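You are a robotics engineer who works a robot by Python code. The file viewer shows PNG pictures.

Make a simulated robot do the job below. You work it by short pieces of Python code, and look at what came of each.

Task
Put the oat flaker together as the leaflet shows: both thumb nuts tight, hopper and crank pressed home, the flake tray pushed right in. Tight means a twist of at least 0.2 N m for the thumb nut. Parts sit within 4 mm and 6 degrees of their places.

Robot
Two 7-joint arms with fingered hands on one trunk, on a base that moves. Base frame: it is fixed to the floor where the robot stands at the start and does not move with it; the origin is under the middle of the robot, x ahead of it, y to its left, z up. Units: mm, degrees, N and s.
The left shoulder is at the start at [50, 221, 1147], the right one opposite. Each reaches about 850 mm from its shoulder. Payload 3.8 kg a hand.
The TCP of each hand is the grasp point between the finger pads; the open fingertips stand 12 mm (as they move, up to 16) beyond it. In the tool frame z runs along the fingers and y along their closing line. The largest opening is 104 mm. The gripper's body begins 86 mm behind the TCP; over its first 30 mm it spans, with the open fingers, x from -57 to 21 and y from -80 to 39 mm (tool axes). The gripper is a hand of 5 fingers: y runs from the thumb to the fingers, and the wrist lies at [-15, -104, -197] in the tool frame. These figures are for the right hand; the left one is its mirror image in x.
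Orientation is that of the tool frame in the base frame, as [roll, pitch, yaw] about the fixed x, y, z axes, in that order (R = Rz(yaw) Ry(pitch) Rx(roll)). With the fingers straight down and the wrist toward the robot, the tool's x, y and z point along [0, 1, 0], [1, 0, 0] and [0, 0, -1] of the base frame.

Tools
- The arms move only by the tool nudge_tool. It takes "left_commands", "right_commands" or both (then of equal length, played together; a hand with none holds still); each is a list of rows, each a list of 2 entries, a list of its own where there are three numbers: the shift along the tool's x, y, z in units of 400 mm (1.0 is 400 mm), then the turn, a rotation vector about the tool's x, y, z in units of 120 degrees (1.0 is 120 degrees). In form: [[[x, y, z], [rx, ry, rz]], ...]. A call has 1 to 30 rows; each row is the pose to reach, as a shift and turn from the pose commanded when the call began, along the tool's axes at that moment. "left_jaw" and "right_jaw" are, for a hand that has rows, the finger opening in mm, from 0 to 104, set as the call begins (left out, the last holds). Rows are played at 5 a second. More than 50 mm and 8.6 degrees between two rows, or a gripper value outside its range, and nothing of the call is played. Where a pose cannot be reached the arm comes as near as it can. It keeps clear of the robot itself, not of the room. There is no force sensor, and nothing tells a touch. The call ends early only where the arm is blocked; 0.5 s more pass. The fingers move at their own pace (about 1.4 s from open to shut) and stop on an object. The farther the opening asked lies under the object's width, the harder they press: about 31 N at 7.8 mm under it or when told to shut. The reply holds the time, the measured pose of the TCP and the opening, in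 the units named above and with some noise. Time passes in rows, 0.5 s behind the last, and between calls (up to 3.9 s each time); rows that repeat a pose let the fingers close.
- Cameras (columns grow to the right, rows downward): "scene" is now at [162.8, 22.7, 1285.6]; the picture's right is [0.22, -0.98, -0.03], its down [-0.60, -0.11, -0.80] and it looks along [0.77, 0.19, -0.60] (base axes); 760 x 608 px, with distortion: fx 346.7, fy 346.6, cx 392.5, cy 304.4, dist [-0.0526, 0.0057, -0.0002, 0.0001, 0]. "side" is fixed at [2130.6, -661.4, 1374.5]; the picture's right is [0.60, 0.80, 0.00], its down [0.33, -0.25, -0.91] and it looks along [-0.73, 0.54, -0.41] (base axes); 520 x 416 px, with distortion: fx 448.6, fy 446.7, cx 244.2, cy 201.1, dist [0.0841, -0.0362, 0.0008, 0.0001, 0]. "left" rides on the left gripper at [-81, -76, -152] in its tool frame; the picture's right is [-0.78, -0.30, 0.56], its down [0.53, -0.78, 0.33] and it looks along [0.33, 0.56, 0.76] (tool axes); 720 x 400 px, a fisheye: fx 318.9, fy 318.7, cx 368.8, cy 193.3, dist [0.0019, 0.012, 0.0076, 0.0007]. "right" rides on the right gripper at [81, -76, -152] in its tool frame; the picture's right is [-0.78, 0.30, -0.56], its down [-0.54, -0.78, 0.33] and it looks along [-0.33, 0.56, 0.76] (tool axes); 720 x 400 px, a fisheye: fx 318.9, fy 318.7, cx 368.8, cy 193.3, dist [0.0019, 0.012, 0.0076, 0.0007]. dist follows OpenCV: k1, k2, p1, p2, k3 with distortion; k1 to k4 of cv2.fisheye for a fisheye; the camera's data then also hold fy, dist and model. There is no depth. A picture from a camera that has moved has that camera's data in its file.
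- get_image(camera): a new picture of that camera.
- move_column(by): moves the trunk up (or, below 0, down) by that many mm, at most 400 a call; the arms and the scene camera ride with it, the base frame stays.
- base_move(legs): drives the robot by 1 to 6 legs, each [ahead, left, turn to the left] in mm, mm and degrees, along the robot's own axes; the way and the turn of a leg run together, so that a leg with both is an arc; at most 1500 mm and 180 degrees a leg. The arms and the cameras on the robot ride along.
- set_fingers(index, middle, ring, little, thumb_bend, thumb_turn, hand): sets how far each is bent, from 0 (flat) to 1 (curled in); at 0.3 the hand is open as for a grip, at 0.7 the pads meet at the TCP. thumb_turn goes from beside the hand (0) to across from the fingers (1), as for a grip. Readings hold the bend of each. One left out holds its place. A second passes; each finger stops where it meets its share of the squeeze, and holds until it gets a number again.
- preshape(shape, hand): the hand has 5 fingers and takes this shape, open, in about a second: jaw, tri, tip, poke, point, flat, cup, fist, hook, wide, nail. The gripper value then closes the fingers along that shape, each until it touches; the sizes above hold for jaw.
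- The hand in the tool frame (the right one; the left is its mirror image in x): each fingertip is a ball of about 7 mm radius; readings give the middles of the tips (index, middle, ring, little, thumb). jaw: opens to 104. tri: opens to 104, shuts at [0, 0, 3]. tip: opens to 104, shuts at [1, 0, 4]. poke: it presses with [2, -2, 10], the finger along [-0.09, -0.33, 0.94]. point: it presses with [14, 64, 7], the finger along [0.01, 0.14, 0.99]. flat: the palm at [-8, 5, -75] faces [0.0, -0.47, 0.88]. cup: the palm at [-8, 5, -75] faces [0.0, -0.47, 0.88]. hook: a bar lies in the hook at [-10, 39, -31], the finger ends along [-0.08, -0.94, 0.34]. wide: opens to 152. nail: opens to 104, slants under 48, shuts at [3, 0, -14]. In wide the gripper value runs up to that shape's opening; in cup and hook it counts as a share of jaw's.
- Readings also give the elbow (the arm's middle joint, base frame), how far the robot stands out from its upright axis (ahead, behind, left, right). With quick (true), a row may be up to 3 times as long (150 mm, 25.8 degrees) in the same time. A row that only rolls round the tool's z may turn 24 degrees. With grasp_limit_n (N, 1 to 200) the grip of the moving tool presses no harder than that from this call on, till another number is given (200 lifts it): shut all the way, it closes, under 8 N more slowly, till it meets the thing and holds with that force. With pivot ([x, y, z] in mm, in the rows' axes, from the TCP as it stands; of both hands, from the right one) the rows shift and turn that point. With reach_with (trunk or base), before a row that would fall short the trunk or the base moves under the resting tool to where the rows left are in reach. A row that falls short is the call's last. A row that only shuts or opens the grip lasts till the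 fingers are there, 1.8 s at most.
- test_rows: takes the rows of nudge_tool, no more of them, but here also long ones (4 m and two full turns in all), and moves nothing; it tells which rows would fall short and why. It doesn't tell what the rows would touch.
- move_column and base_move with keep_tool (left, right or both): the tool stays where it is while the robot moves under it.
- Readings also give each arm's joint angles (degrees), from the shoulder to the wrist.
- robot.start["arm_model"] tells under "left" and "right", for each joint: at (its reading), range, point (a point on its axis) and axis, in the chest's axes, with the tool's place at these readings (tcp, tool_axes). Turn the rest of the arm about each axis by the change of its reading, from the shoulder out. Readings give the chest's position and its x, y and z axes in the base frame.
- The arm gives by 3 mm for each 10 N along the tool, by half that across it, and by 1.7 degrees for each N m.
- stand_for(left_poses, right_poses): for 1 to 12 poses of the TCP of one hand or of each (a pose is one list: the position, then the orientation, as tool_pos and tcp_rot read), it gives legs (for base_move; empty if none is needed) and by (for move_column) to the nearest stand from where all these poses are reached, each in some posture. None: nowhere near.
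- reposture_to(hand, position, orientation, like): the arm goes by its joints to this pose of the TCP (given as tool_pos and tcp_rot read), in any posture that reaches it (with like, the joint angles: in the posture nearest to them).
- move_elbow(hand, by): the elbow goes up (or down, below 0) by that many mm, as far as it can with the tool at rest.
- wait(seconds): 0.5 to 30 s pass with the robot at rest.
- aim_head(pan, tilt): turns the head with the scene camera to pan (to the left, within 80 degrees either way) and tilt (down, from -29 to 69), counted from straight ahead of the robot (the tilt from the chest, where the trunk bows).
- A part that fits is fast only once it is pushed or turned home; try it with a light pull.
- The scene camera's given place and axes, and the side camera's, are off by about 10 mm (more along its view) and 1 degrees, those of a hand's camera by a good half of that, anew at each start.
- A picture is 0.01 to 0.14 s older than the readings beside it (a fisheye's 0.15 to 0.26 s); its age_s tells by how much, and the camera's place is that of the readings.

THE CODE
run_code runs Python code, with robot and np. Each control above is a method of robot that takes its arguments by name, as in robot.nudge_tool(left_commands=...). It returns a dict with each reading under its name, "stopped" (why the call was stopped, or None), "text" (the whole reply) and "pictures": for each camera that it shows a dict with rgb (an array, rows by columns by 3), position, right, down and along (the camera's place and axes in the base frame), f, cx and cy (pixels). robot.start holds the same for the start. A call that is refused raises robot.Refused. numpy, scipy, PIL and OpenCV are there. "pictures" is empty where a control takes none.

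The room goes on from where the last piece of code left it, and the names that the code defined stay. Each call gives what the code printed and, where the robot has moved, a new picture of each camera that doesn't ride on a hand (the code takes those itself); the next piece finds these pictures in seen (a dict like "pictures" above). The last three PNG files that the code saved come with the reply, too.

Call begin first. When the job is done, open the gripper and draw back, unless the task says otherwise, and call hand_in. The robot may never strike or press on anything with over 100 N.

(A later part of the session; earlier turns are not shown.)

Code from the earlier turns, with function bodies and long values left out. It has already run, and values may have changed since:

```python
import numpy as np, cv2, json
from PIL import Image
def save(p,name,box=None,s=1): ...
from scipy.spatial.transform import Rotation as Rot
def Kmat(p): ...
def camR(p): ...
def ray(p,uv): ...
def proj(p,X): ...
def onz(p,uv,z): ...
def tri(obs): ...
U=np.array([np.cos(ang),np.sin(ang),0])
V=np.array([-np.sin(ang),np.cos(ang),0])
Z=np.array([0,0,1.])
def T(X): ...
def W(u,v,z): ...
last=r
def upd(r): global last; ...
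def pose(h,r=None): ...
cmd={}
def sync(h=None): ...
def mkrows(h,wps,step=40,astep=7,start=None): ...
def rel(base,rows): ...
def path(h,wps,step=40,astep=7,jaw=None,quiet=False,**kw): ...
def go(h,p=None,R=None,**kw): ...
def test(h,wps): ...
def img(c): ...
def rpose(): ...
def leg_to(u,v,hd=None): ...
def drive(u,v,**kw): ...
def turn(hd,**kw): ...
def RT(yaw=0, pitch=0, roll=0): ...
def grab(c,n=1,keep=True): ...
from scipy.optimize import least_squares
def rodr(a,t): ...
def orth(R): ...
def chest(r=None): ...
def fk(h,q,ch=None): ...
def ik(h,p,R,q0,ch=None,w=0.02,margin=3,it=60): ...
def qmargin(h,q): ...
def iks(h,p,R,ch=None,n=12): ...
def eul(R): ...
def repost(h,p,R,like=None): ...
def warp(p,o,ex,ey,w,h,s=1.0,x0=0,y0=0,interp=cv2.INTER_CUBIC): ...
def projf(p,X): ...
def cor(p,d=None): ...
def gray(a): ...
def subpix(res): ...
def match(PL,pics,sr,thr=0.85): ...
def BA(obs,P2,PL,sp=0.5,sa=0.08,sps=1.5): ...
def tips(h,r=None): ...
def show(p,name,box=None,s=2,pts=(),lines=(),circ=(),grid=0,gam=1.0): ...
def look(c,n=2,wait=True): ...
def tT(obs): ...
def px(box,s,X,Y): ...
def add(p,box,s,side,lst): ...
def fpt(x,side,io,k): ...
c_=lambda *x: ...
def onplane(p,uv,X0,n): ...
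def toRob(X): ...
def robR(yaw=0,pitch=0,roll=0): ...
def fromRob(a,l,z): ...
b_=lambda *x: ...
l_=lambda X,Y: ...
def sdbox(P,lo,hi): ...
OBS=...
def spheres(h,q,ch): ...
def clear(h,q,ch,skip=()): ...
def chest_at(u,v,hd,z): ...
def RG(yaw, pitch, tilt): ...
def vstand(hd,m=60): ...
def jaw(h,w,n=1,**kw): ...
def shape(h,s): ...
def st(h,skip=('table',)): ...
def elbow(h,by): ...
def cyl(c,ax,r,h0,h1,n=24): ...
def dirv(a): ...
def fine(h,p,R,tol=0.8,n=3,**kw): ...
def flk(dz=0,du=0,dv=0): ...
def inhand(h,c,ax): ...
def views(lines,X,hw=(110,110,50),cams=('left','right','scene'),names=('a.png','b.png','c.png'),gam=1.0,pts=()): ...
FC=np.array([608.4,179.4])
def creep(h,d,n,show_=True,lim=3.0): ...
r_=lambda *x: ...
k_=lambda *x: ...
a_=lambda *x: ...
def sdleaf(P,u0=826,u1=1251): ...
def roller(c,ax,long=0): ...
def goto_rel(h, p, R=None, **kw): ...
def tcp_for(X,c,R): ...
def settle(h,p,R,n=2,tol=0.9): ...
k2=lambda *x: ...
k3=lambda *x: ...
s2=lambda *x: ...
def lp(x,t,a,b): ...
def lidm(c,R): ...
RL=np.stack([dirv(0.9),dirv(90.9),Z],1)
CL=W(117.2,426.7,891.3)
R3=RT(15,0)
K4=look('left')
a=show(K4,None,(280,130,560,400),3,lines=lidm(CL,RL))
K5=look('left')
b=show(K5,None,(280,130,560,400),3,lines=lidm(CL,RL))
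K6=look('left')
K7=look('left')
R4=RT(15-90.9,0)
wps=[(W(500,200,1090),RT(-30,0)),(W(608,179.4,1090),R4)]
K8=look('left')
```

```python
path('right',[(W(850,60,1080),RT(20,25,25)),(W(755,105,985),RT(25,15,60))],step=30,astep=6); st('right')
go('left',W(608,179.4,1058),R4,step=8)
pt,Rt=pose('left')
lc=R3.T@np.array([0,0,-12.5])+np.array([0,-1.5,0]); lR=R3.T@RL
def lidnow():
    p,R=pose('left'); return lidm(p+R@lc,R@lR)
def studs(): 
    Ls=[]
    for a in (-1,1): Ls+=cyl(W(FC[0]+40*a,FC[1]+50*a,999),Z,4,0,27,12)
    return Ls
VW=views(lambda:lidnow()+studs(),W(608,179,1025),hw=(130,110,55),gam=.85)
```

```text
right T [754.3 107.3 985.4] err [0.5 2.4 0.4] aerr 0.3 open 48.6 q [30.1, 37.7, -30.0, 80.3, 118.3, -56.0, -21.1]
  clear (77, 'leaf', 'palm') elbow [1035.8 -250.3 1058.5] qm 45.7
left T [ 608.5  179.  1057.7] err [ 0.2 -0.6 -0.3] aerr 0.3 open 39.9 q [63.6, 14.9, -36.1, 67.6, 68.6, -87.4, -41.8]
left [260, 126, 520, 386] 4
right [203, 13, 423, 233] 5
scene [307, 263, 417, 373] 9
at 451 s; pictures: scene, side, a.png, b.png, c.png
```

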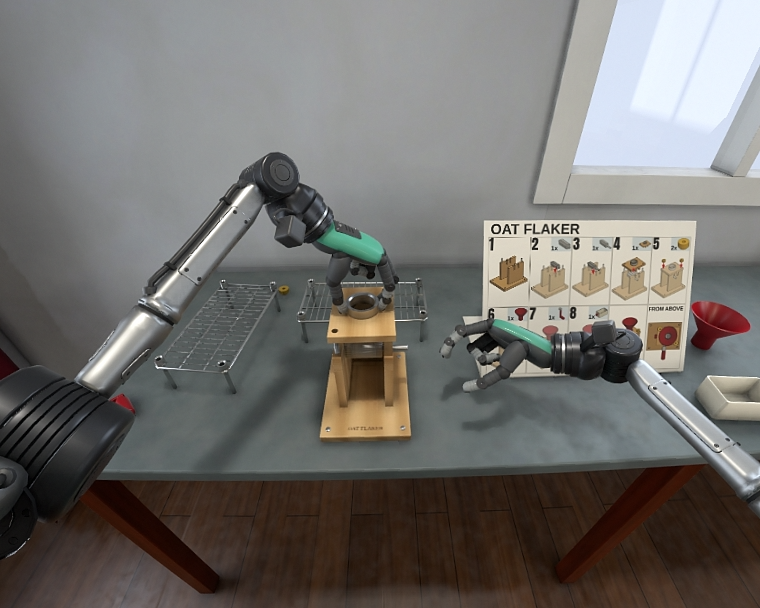

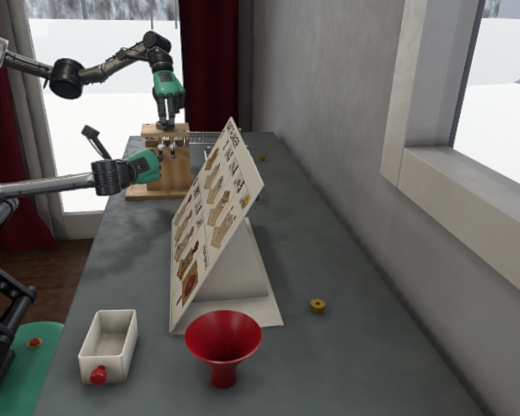

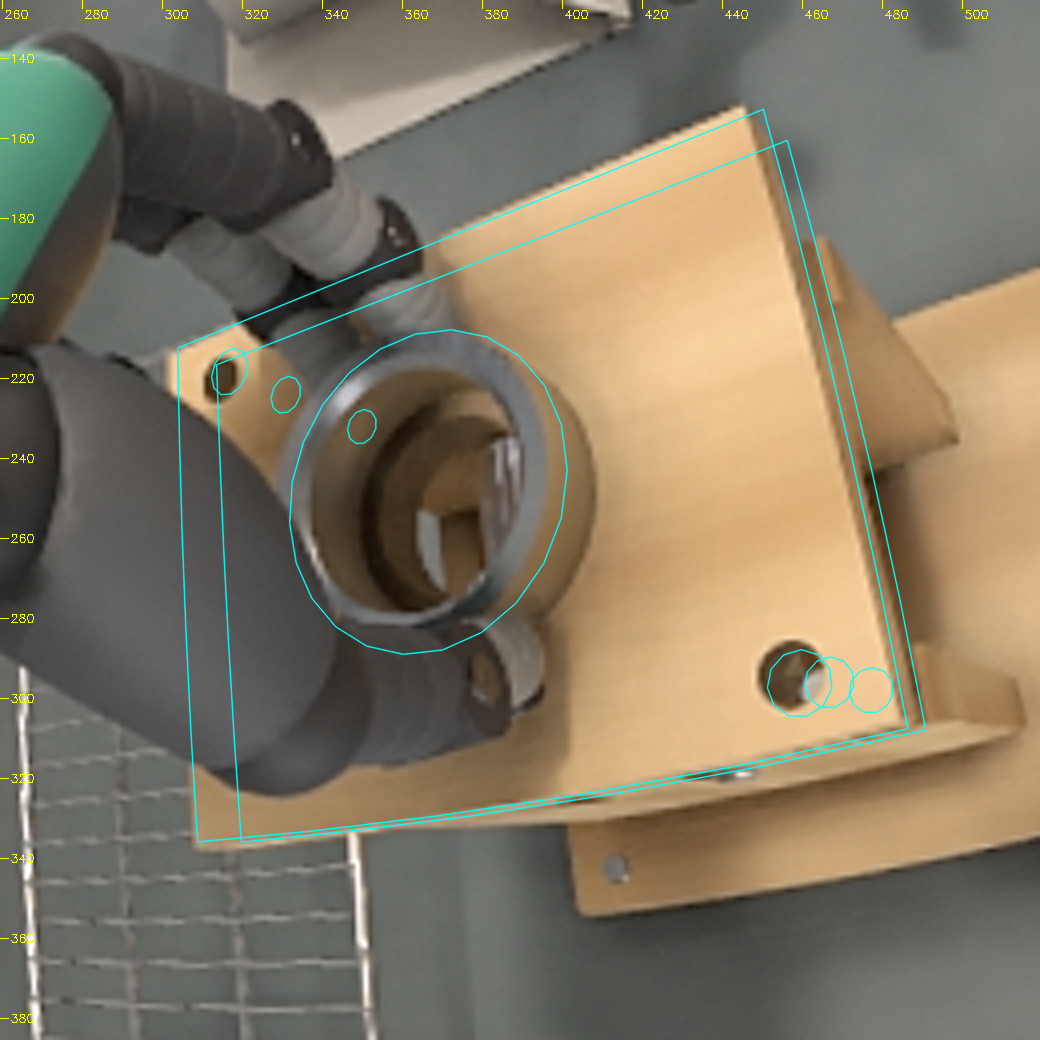

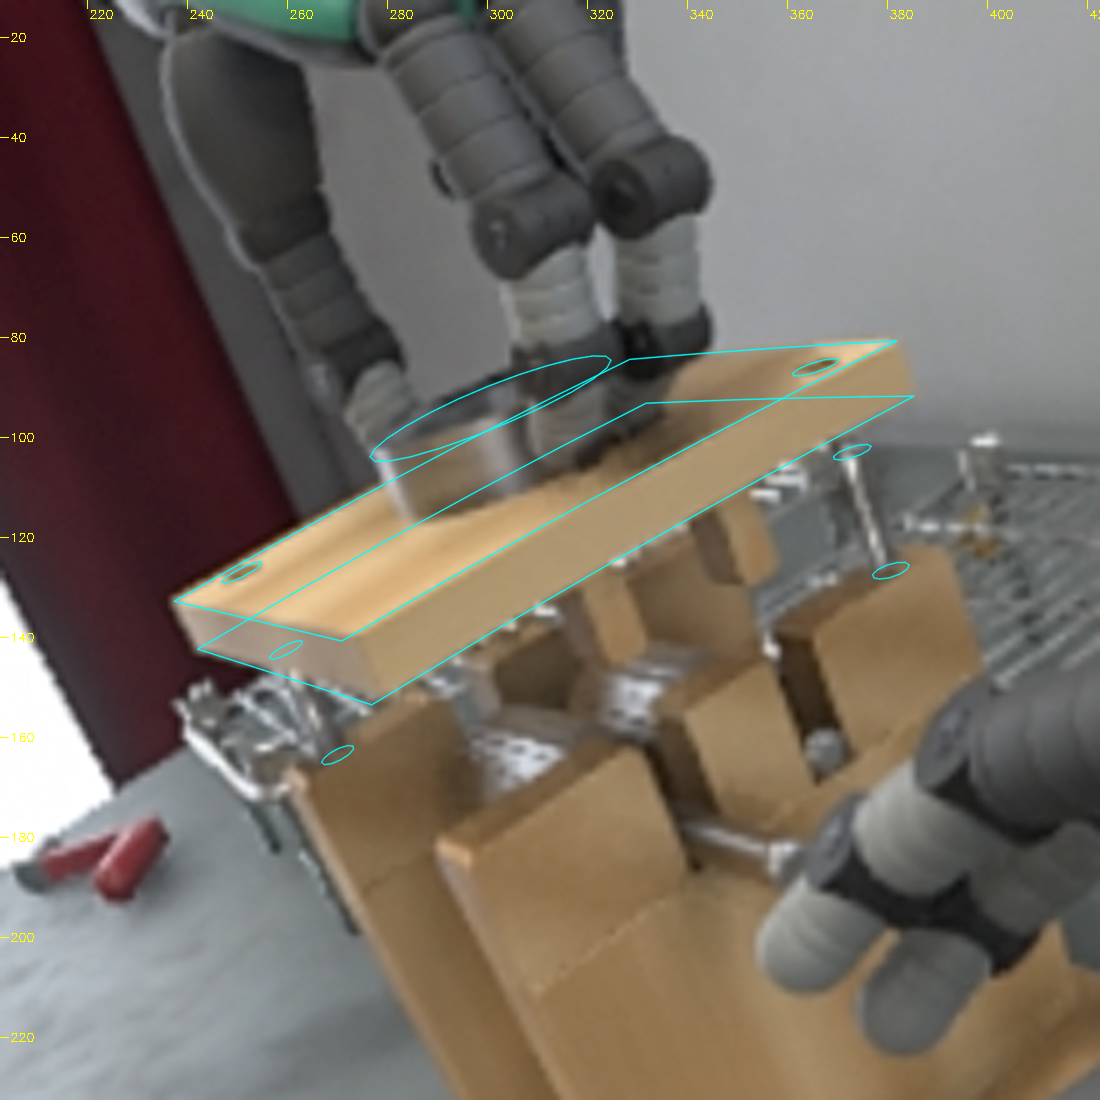

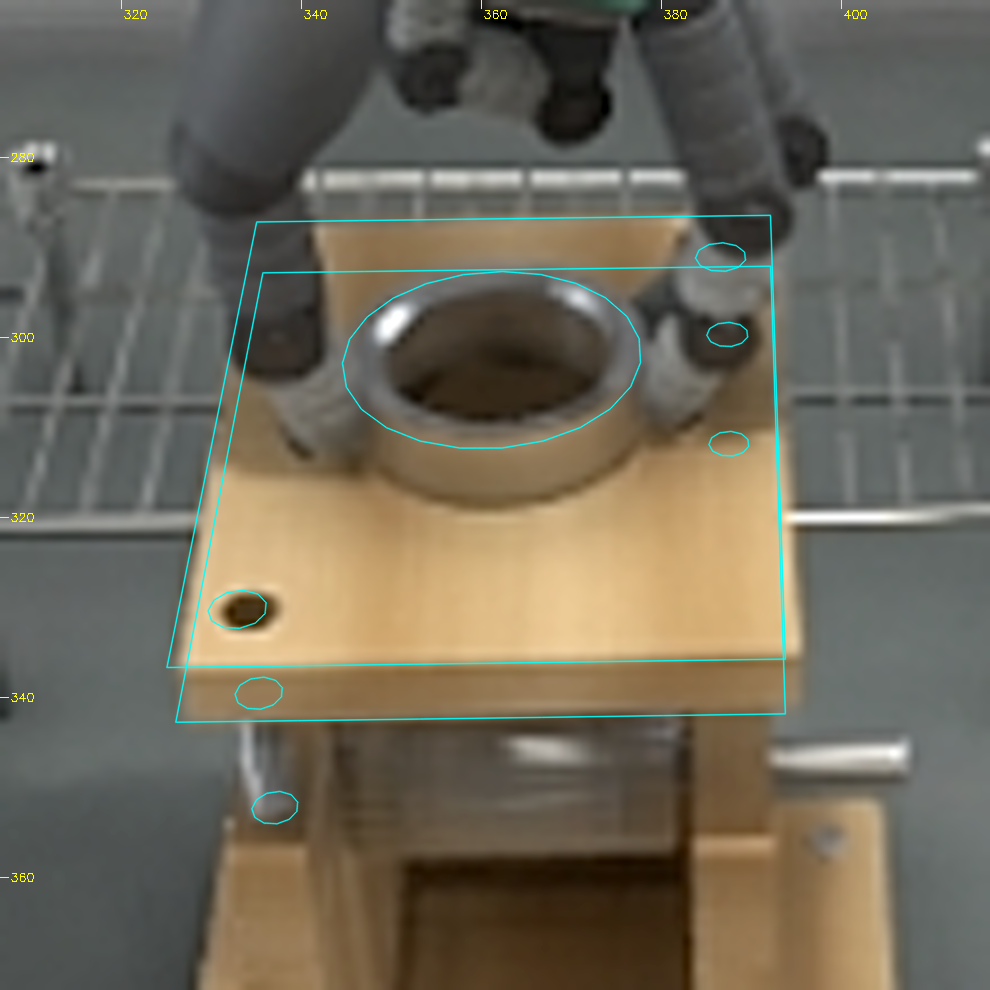

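```python
def Fp(x,y,z): return W(FC[0]+x,FC[1]+y,z)
def jointfit(items,x0,model,sp=1.5,sa=0.15):
    # items: (pic, uv, 'w', worldpoint) or (pic, uv, 'm', key)
    pics=[]; 
    for it in items:
        if not any(it[0] is p for p in pics): pics.append(it[0])
    n=len(x0)
    def f(x):
        cp=[cor(p,x[n+6*i:n+6*i+6]) for i,p in enumerate(pics)]; out=[]
        for p,uv,t,k in items:
            i=[j for j,q in enumerate(pics) if q is p][0]
            out.append((projf(cp[i],k if t=='w' else model(x[:n],k))[0]-uv)/0.6)
        return np.r_[np.concatenate(out),(x[n:].reshape(-1,6)/np.array([sp]*3+[sa]*3)).ravel()]
    s=least_squares(f,np.r_[x0,np.zeros(6*len(pics))],loss='soft_l1',f_scale=2)
    print('res px',np.round(np.abs(s.fun[:2*len(items)].reshape(-1,2)).max(1)*0.6,1)); print('cam',s.x[n:].reshape(-1,6)[:,:3].ravel())
    return s.x[:n]
def lidpt(x,k):
    R=Rot.from_rotvec(np.radians(x[3]*U+x[4]*V+x[5]*Z)).as_matrix()
    return Fp(x[0],x[1],x[2])+R@(k[0]*U+k[1]*V+k[2]*Z)
a,b=49.7,64
Lp=lambda *x:px((260,126),4,*x); Rp=lambda *x:px((203,13),5,*x); Sp=lambda *x:px((307,263),9,*x)
l,r_,s=VW['left'],VW['right'],VW['scene']
items=[(l,Lp(743,104),'m',(a,-b,0)),(l,Lp(904,717),'m',(-a,-b,0)),(l,Lp(196,850),'m',(-a,b,0)),(l,Lp(163,355),'m',(a,b,0)),(l,Lp(791,677),'m',(-40,-50,0)),(l,Lp(222,380),'m',(40,50,0)),
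(l,Lp(823,236),'w',Fp(46.5,-61.5,999)),(l,Lp(918,641),'w',Fp(-32.5,-61.5,999)),(l,Lp(1026,724),'w',Fp(-46.5,-61.5,876)),(l,Lp(959,440),'w',Fp(32.5,-61.5,876)),
(r_,Rp(172,600),'m',(-a,-b,0)),(r_,Rp(362,637),'m',(a,-b,0)),(r_,Rp(373,705),'m',(a,-b,-12)),(r_,Rp(902,340),'m',(a,b,0)),(r_,Rp(915,395),'m',(a,b,-12)),
(r_,Rp(470,853),'w',Fp(46.5,-61.5,999)),(r_,Rp(438,843),'w',Fp(32.5,-61.5,999)),(r_,Rp(946,548),'w',Fp(46.5,61.5,999)),(r_,Rp(887,570),'w',Fp(40,50,999)),(r_,Rp(813,635),'w',Fp(46.5,22,999)),(r_,Rp(643,750),'w',Fp(46.5,-22,999)),
(s,Sp(174,667),'m',(-a,-b,0)),(s,Sp(801,654),'m',(a,-b,0)),(s,Sp(248,610),'m',(-40,-50,0)),
(s,Sp(226,847),'w',Fp(-46.5,-61.5,999)),(s,Sp(303,843),'w',Fp(-32.5,-61.5,999)),(s,Sp(693,839),'w',Fp(32.5,-61.5,999)),(s,Sp(776,837),'w',Fp(46.5,-61.5,999))]
xl=jointfit(items,[0,0,1045,0,0,0],lidpt); print(xl)
```

```text
res px [0.6 0.3 0.3 1.  0.6 0.8 0.6 0.6 0.5 0.7 0.4 1.4 2.4 0.5 0.2 1.4 0.6 0.5 0.6 0.3 0.9 0.5 0.6 0.5 0.3 0.7 0.3 0.5]
cam [ 1.6 -1.4  0.8 -0.1  0.3 -1.   0.2  0.4  0.3]
[  -0.2   -1.1 1045.2   -0.3    0.2    1.1]
at 451 s; pictures: none, as the robot has not moved
```

```python
R4=Rot.from_rotvec(-Z*np.radians(1.1)).as_matrix()@R4
P4=cmd['left'][0]+0.2*U+1.1*V
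path('left',[(P4,R4),(P4-Z*5,R4)],step=1.5)
Ka=look('left'); Ra=look('right',2,False)
go('left',P4-Z*11,R4,step=1.5); print(last['left_fingertips'])
Kb=look('left'); Rb=look('right',2,False)
Image.fromarray(np.hstack([show(Ka,None,(290,140,510,350),3),show(Kb,None,(290,140,510,350),3)])).save('a.png')
Image.fromarray(np.hstack([show(Ra,None,(225,60,405,200),4),show(Rb,None,(225,60,405,200),4)])).save('b.png')
```

```text
left T [ 608.6  179.  1054.3] err [-0.4 -1.5  1.3] aerr 0.4 open 39.9 q [63.4, 14.8, -36.1, 67.0, 68.8, -87.3, -42.9]
left T [ 608.8  180.6 1047.5] err [ 0.6 -0.2  0.5] aerr 0.4 open 40.0 q [63.0, 14.7, -36.3, 66.6, 68.7, -86.8, -43.4]
[[-9.1, 26.8, 4.1], [8.1, 26.5, 3.4], [24.9, -4.5, -65.2], [37.9, -4.3, -70.8], [-0.2, -32.4, 2.4]]
at 455 s; pictures: scene, side, a.png, b.png
```

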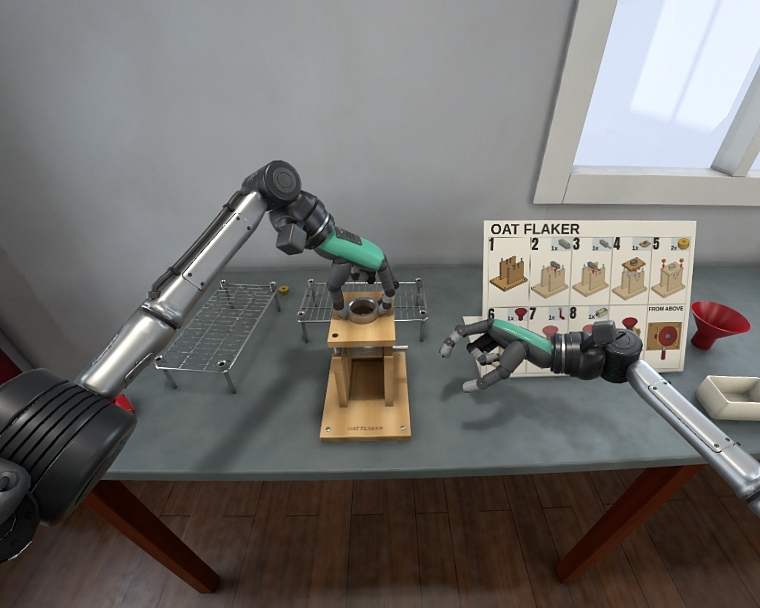

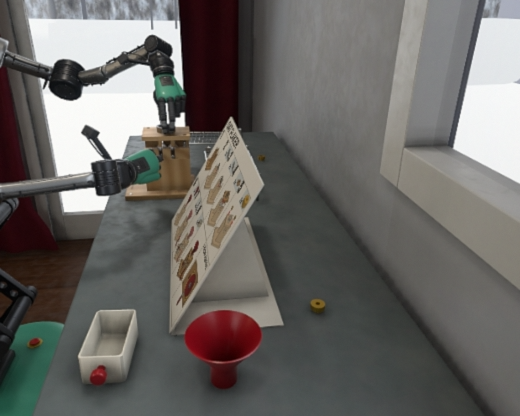

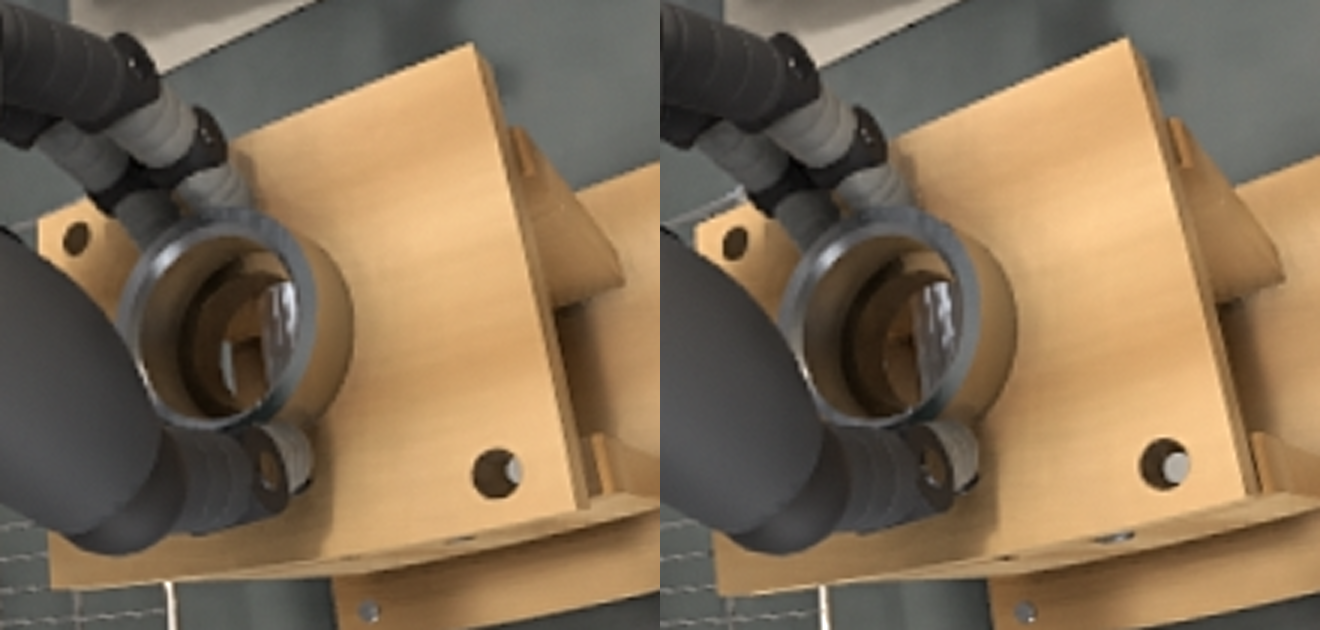

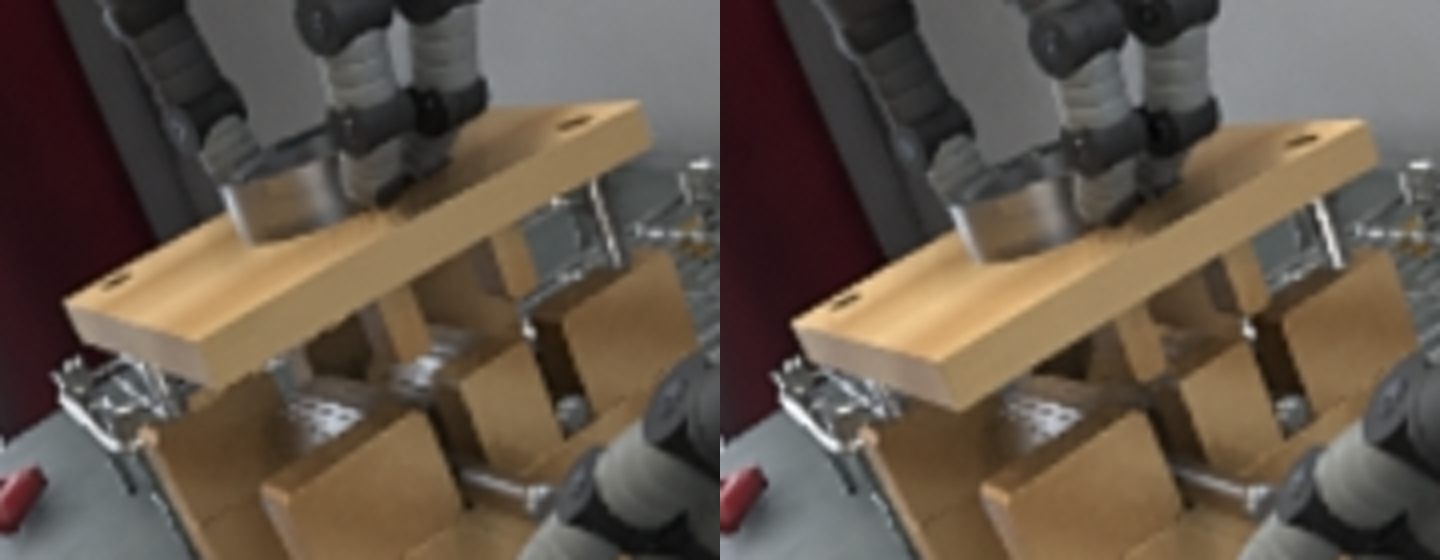

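```python
go('left',P4-Z*22,R4,step=2); print(last['left_fingertips'])
Kb=look('left'); Rb=look('right',2,False)
show(Kb,'a.png',(290,140,510,350),4); show(Rb,'b.png',(225,60,405,200),6)
```

```text
left T [ 609.7  180.  1036.3] err [ 1.1 -1.2  0.3] aerr 0.3 open 40.0 q [61.8, 14.8, -36.5, 66.7, 68.4, -85.8, -44.0]
[[-9.1, 26.8, 4.1], [8.1, 28.6, 3.7], [24.9, -4.5, -65.2], [37.9, -4.3, -70.8], [-0.2, -31.4, 3.0]]
at 457 s; pictures: scene, side, a.png, b.png
```

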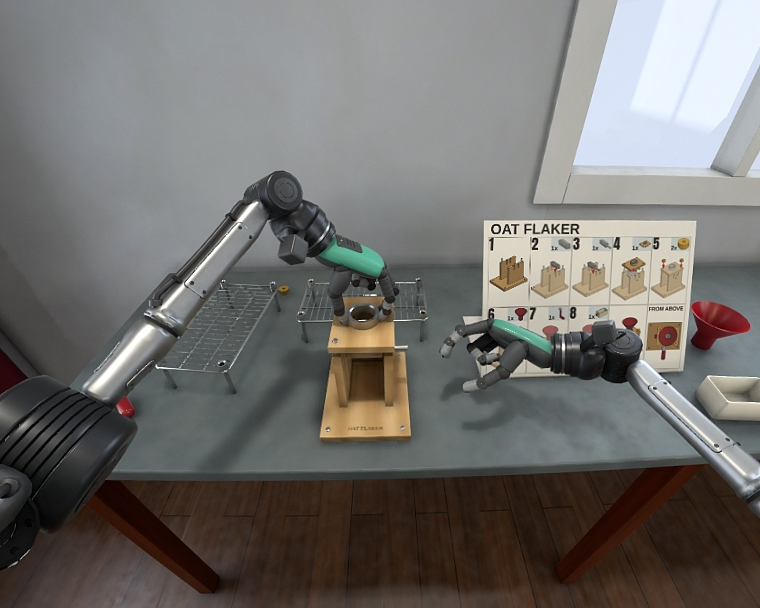

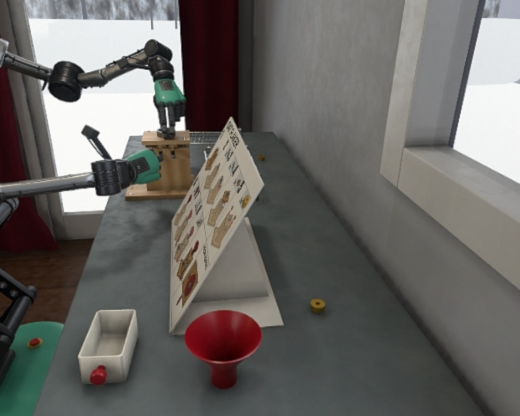

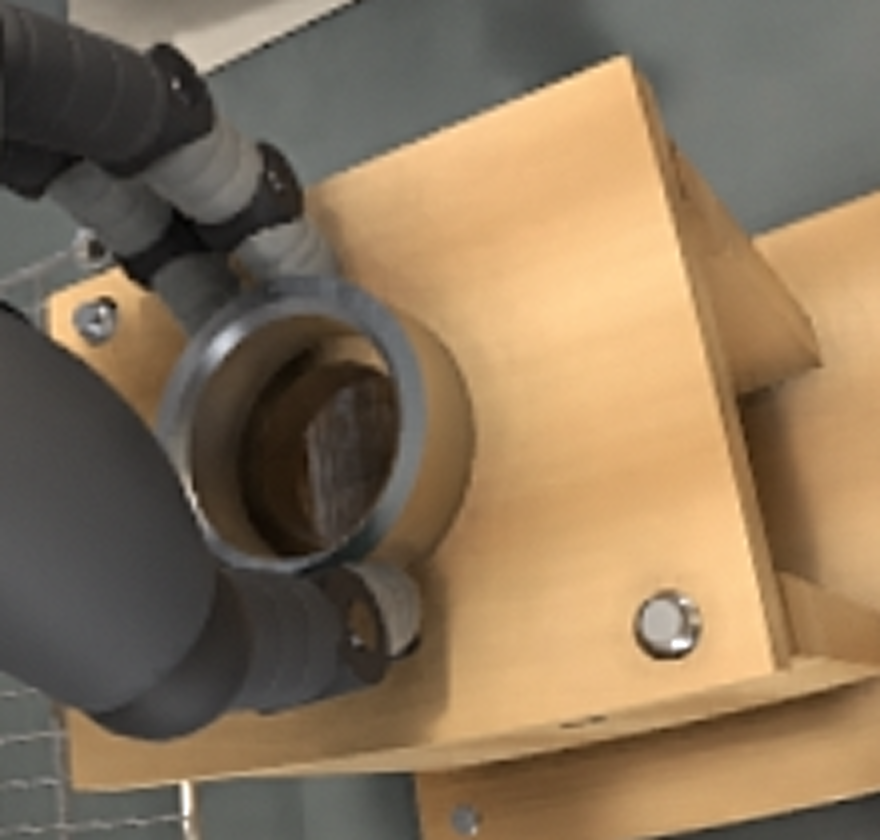

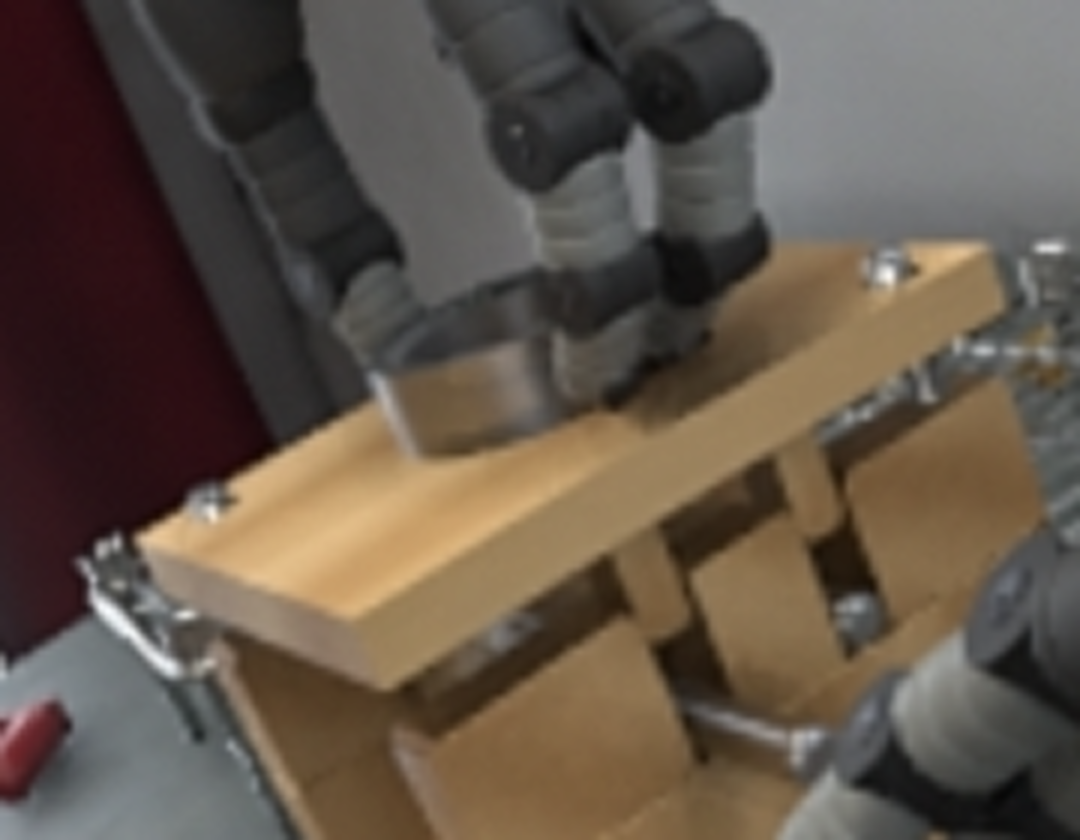

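```python
go('left',P4-Z*33,R4,step=2)
creep('left',-1.5*Z,3,lim=2.5)
Rb=look('right',2); show(Rb,'a.png',(225,60,405,200),6)
jaw('left',72); go('left',cmd['left'][0]+Z*60,R4,step=10)
Rb=look('right',2); show(Rb,'b.png',(225,60,405,200),6,lines=lidm(Fp(0,0,1011),np.stack([-V,U,Z],1)))
Kb=look('left',2,False); show(Kb,'c.png',(320,140,560,380),4,lines=lidm(Fp(0,0,1011),np.stack([-V,U,Z],1))+studs())
```

```text
left T [ 609.5  178.2 1024.5] err [ 0.  -2.6 -0.5] aerr 0.4 open 40.2 q [60.7, 14.9, -36.6, 66.8, 68.1, -84.9, -44.6]
T [ 609.5  178.7 1024.3] lag 1.3 e [0.1 0.5 1.3] a 0.3 open 40.2 [-9.1, 26.8, 4.1] [-0.6, -31.7, 3.2]
T [ 609.5  178.7 1024.1] lag 2.6 e [0.1 0.5 2.6] a 0.3 open 40.2 [-9.1, 26.8, 4.1] [-0.6, -31.7, 3.2]
held up
left T [ 607.9  180.3 1081.5] err [-0.4  0.  -0.5] aerr 0.3 open 70.8 q [66.2, 14.1, -35.3, 66.5, 69.2, -89.8, -41.7]
at 464 s; pictures: scene, side, a.png, b.png, c.png
```

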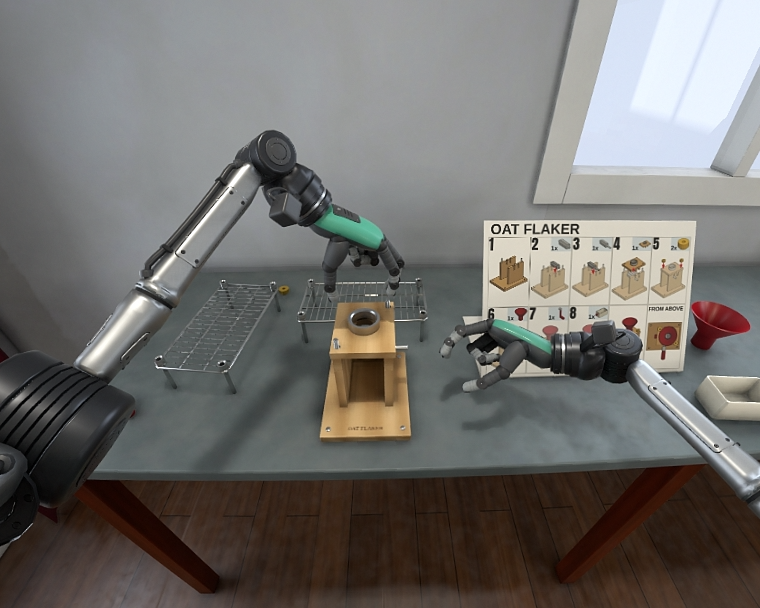

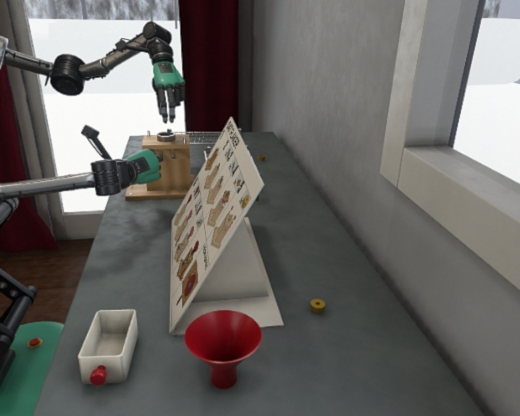

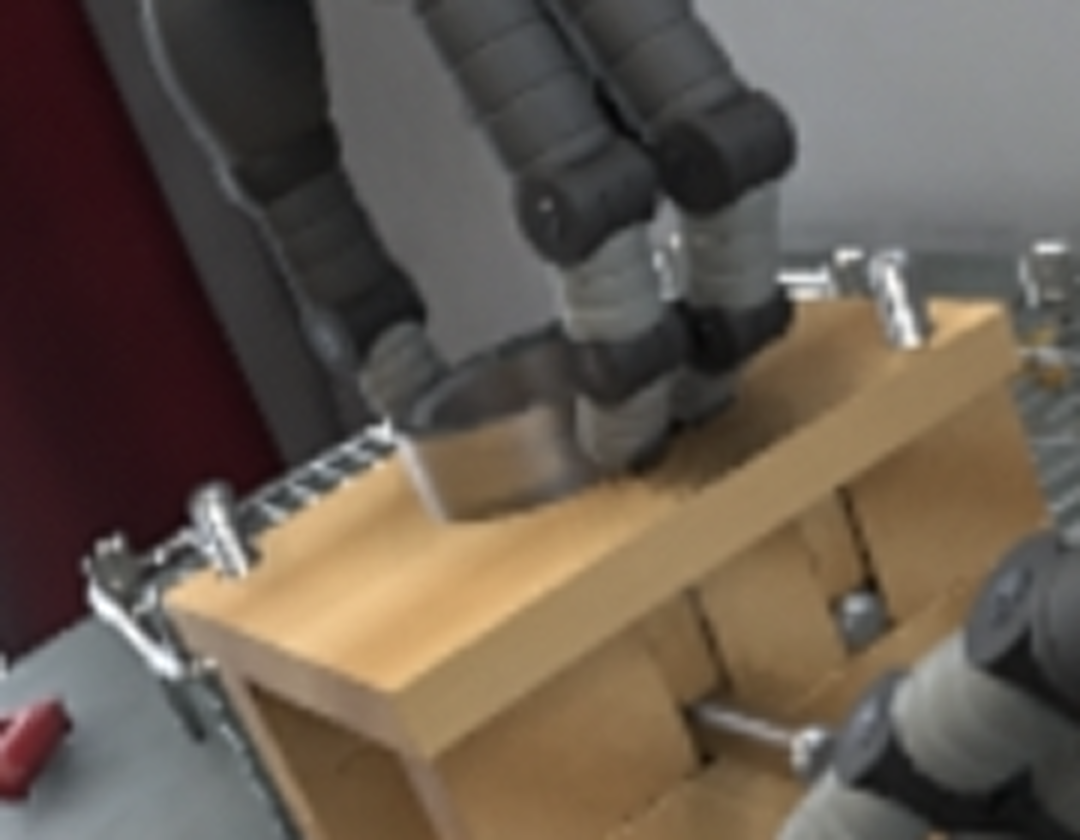

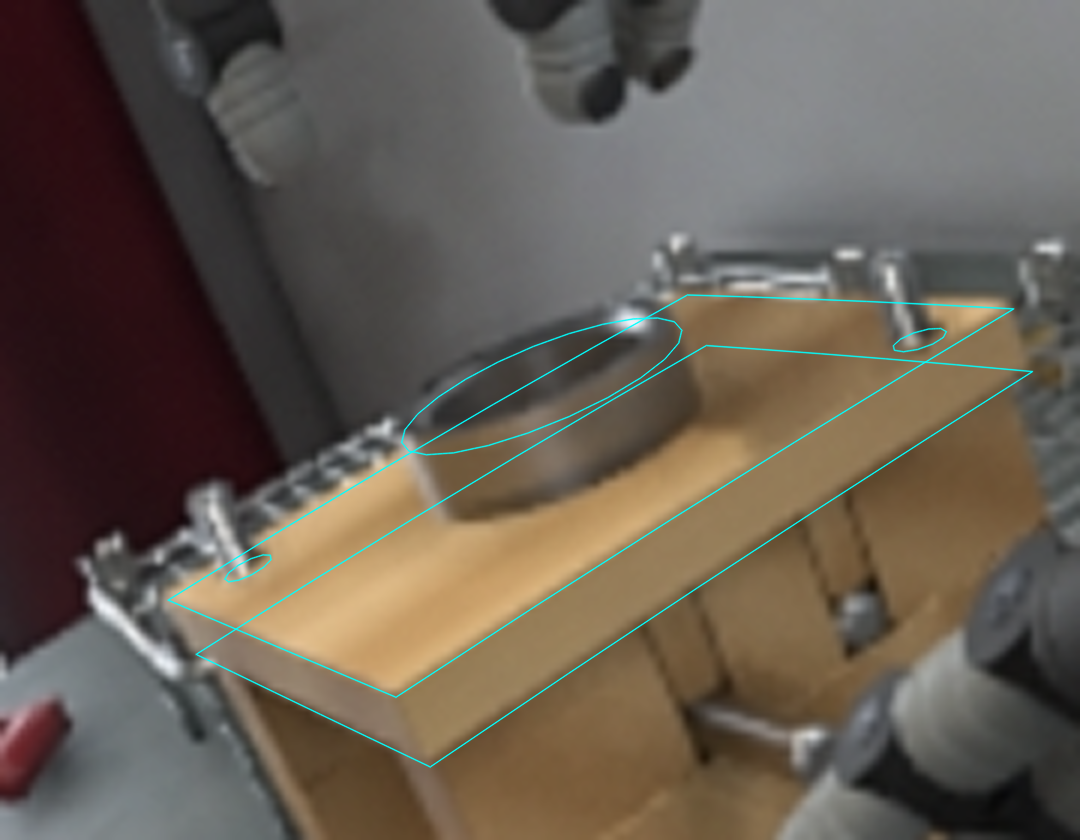

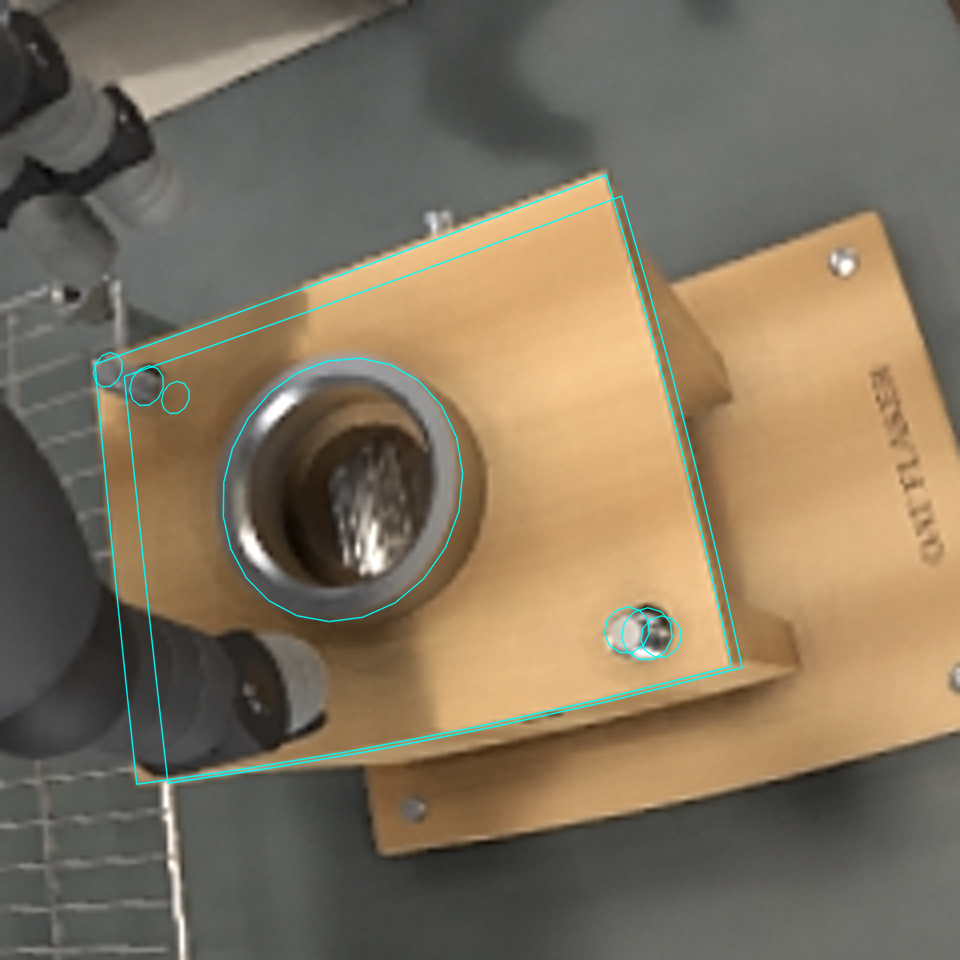

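```python
def park(h):
    s=1 if h=='left' else -1
    go(h,fromRob(490,s*215,last['chest position'][2]-80),robR(-s*10,35),step=35)
go('left',W(560,160,1150),RT(-50,10),step=30)
go('right',W(850,60,1080),RT(20,25,25),step=30)
park('left'); park('right'); st('left'); st('right')
drive(300,-470); turn(61.1-70); print(T(pose('left')[0]),T(pose('right')[0]),last['stands out'])
ch=chest_at(300,-238,-70,last['chest position'][2]); q=np.array([30,60,-30,80,40,-60,0.])
for P_ in [W(330,470,1100),W(330,490,960),W(378,494,872)]:
    q,er=ik('left',P_,RT(-65,0),q,ch); print(q,er,clear('left',q,ch,('table',)),T(fk('left',q,ch)[2][3]))
```

```text
left T [ 561.3  157.6 1151. ] err [ 0.  -2.7  1. ] aerr 0.3 open 71.1 q [57.0, 27.4, -27.1, 95.7, 62.9, -84.3, -9.6]
right T [ 848.3   61.2 1081.6] err [-0.9  1.9  1.6] aerr 0.4 open 48.6 q [13.0, 82.5, -19.2, 123.0, 97.4, -21.5, 4.5]
left T [ 437.6   91.4 1179.6] err [-0.5  0.  -0.1] aerr 0.2 open 71.1 q [17.5, 43.4, -0.1, 138.6, 31.4, -70.6, 26.6]
right T [ 866.3   84.2 1179.6] err [-1.5  0.9 -0.2] aerr 0.3 open 48.6 q [27.5, 73.0, -17.3, 138.4, 33.1, -55.7, 53.6]
  clear (221, 'flaker', 'palm') elbow [ 223.1 -283.  1060.9] qm 5.400000000000006
  clear (257, 'leaf', 'palm') elbow [1144.1 -322.7 1184. ] qm 5.599999999999994
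robot [ 306.  -465.1] 60.0
robot [ 303.2 -469.9] -9.0
[ 687.6  -98.2 1179.8] [ 835.9 -500.1 1179.2] [539.0, 375.0, 500.0, 574.0]
[   4.5   46.2   66.6   94.9   52.2 -109.4  -34.7] 0.01473551565654136 (62, 'rack2', 'elbow') [ 184.8  199.6 1076. ]
[  0.1  35.1  64.6  86.6  48.2 -92.9 -46.9] 0.0028501490255555192 (21, 'rack2', 'elbow') [ 184.5  157.2 1034.2]
[  4.1  30.5  56.4  77.2  44.1 -80.  -50.8] 0.0023431429082804395 (2, 'rack2', 'palm') [ 209.9  144.9 1019.5]
at 476 s; pictures: scene, side
```

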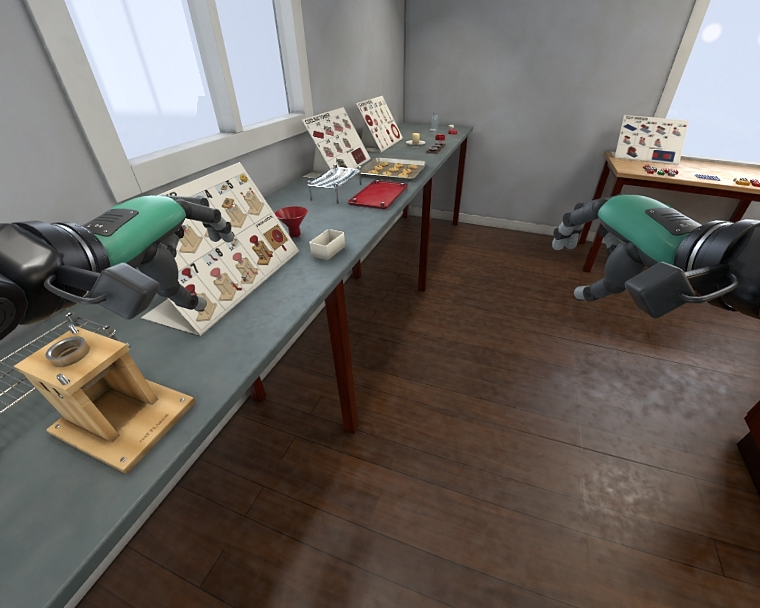

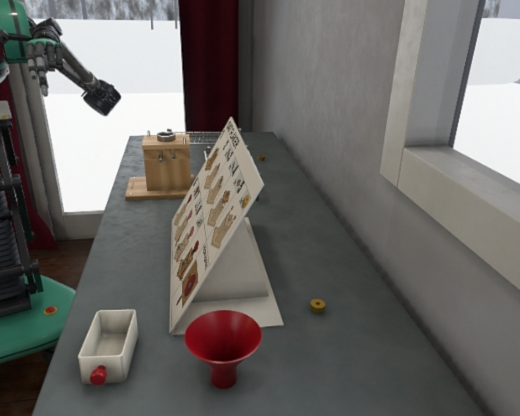

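```python
OBS['rack2']=lambda P:sdbox(P,[220,150,860],[395,437,946]); OBS['rack1']=lambda P:sdbox(P,[455,285,860],[735,436,946])
OBS['flaker']=lambda P:sdbox(P,[558,114,860],[658,244,1028])
upd(robot.move_column(by=75)); sync()
drive(290,-245); st('left'); print(T(pose('left')[0]))
wps=[(W(520,350,1160),RT(-65,15)),(W(370,490,1020),RT(-65,0))]; print(test('left',wps))
go('left',*wps[0],step=30); st('left')
go('left',W(400,470,1090),RT(-65,0),step=30); st('left')
upd(robot.aim_head(pan=60,tilt=35))
```

```text
robot [ 296.2 -247.7] -9.2
  clear (122, 'rack2', 'elbow') elbow [ 248.4  175.6 1137.5] qm 7.5
[ 677.4  121.2 1253.3]
every row is in reach
left fingertips at the last pose, as now bent (base frame): [[1004.0, 266.0, 1017.0], [1006.0, 284.0, 1018.0], [957.0, 303.0, 1077.0], [956.0, 314.0, 1083.0], [918.0, 281.0, 1018.0]]
left T [ 520.1  346.6 1157.5] err [-1.6 -3.  -2.5] aerr 0.4 open 71.1 q [-11.9, 44.2, 41.3, 119.2, 54.5, -74.2, 0.1]
  clear (143, 'rack2', 'elbow') elbow [ 137.2  160.4 1140.9] qm 24.799999999999997
left T [ 400.7  467.4 1089.8] err [-0.6 -2.7 -0.2] aerr 0.3 open 71.1 q [-14.2, 51.4, 49.5, 89.4, 64.6, -80.2, -24.8]
  clear (101, 'wall', 'palm') elbow [ 125.9  182.2 1172.1] qm 34.8
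at 486 s; pictures: scene, side
```

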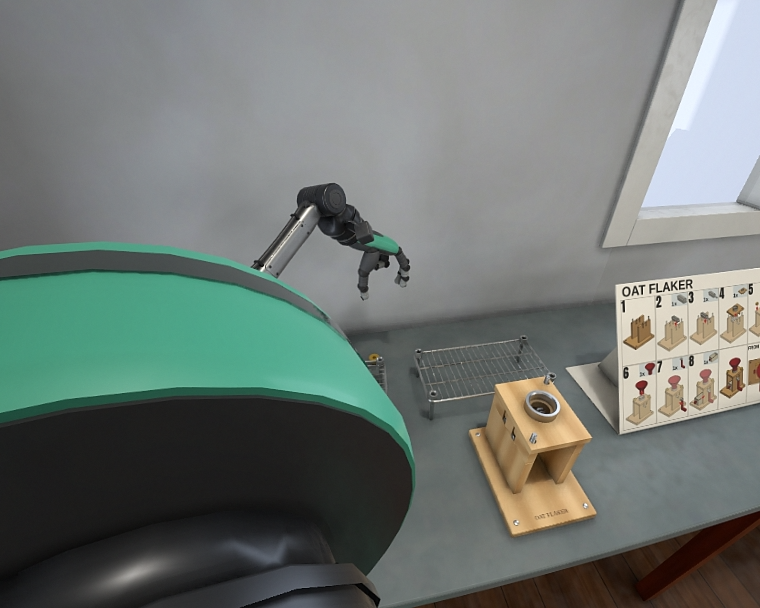

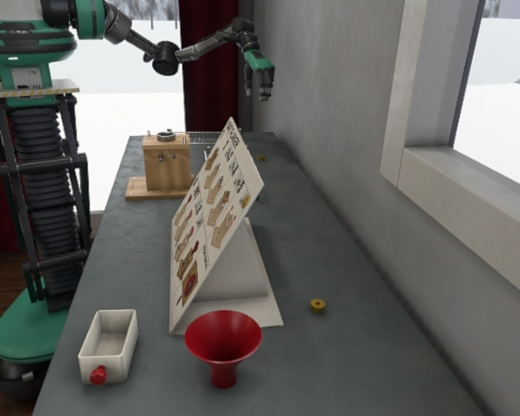

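```python
RN=RT(-70,0)
jaw('left',46)
go('left',W(365,505,990),RN,step=20); st('left'); N1=look('left')
go('left',W(378,497,925),RN,step=15); st('left'); N2=look('left')
def crop(p,X,w,s,**kw):
    uv=projf(p,X)[0]; box=[max(0,int(uv[0]-w)),max(0,int(uv[1]-w)),int(uv[0]+w),int(uv[1]+w)]; print(box,s); return show(p,None,box,s,**kw)
Image.fromarray(crop(N1,W(378,494,870),50,9,grid=10)).save('a.png'); Image.fromarray(crop(N2,W(378,494,870),50,9,grid=10)).save('b.png'); show(N2,'c.png',None,1.5)
```

```text
left T [364.4 502.4 990.8] err [-1.8 -2.   0.8] aerr 0.3 open 45.2 q [-10.9, 49.3, 45.2, 70.1, 68.7, -72.2, -46.7]
  clear (65, 'wall', 'palm') elbow [ 135.5  180.4 1161.2] qm 42.8
left T [378.1 493.7 926.3] err [-1.5 -2.9  1.3] aerr 0.3 open 45.2 q [-7.0, 45.4, 39.0, 64.4, 67.2, -65.2, -51.0]
  clear (51, 'rack2', 'palm') elbow [ 150.8  169.8 1141.3] qm 49.8
[392, 205, 492, 305] 9
[353, 211, 453, 311] 9
at 491 s; pictures: scene, side, a.png, b.png, c.png
```

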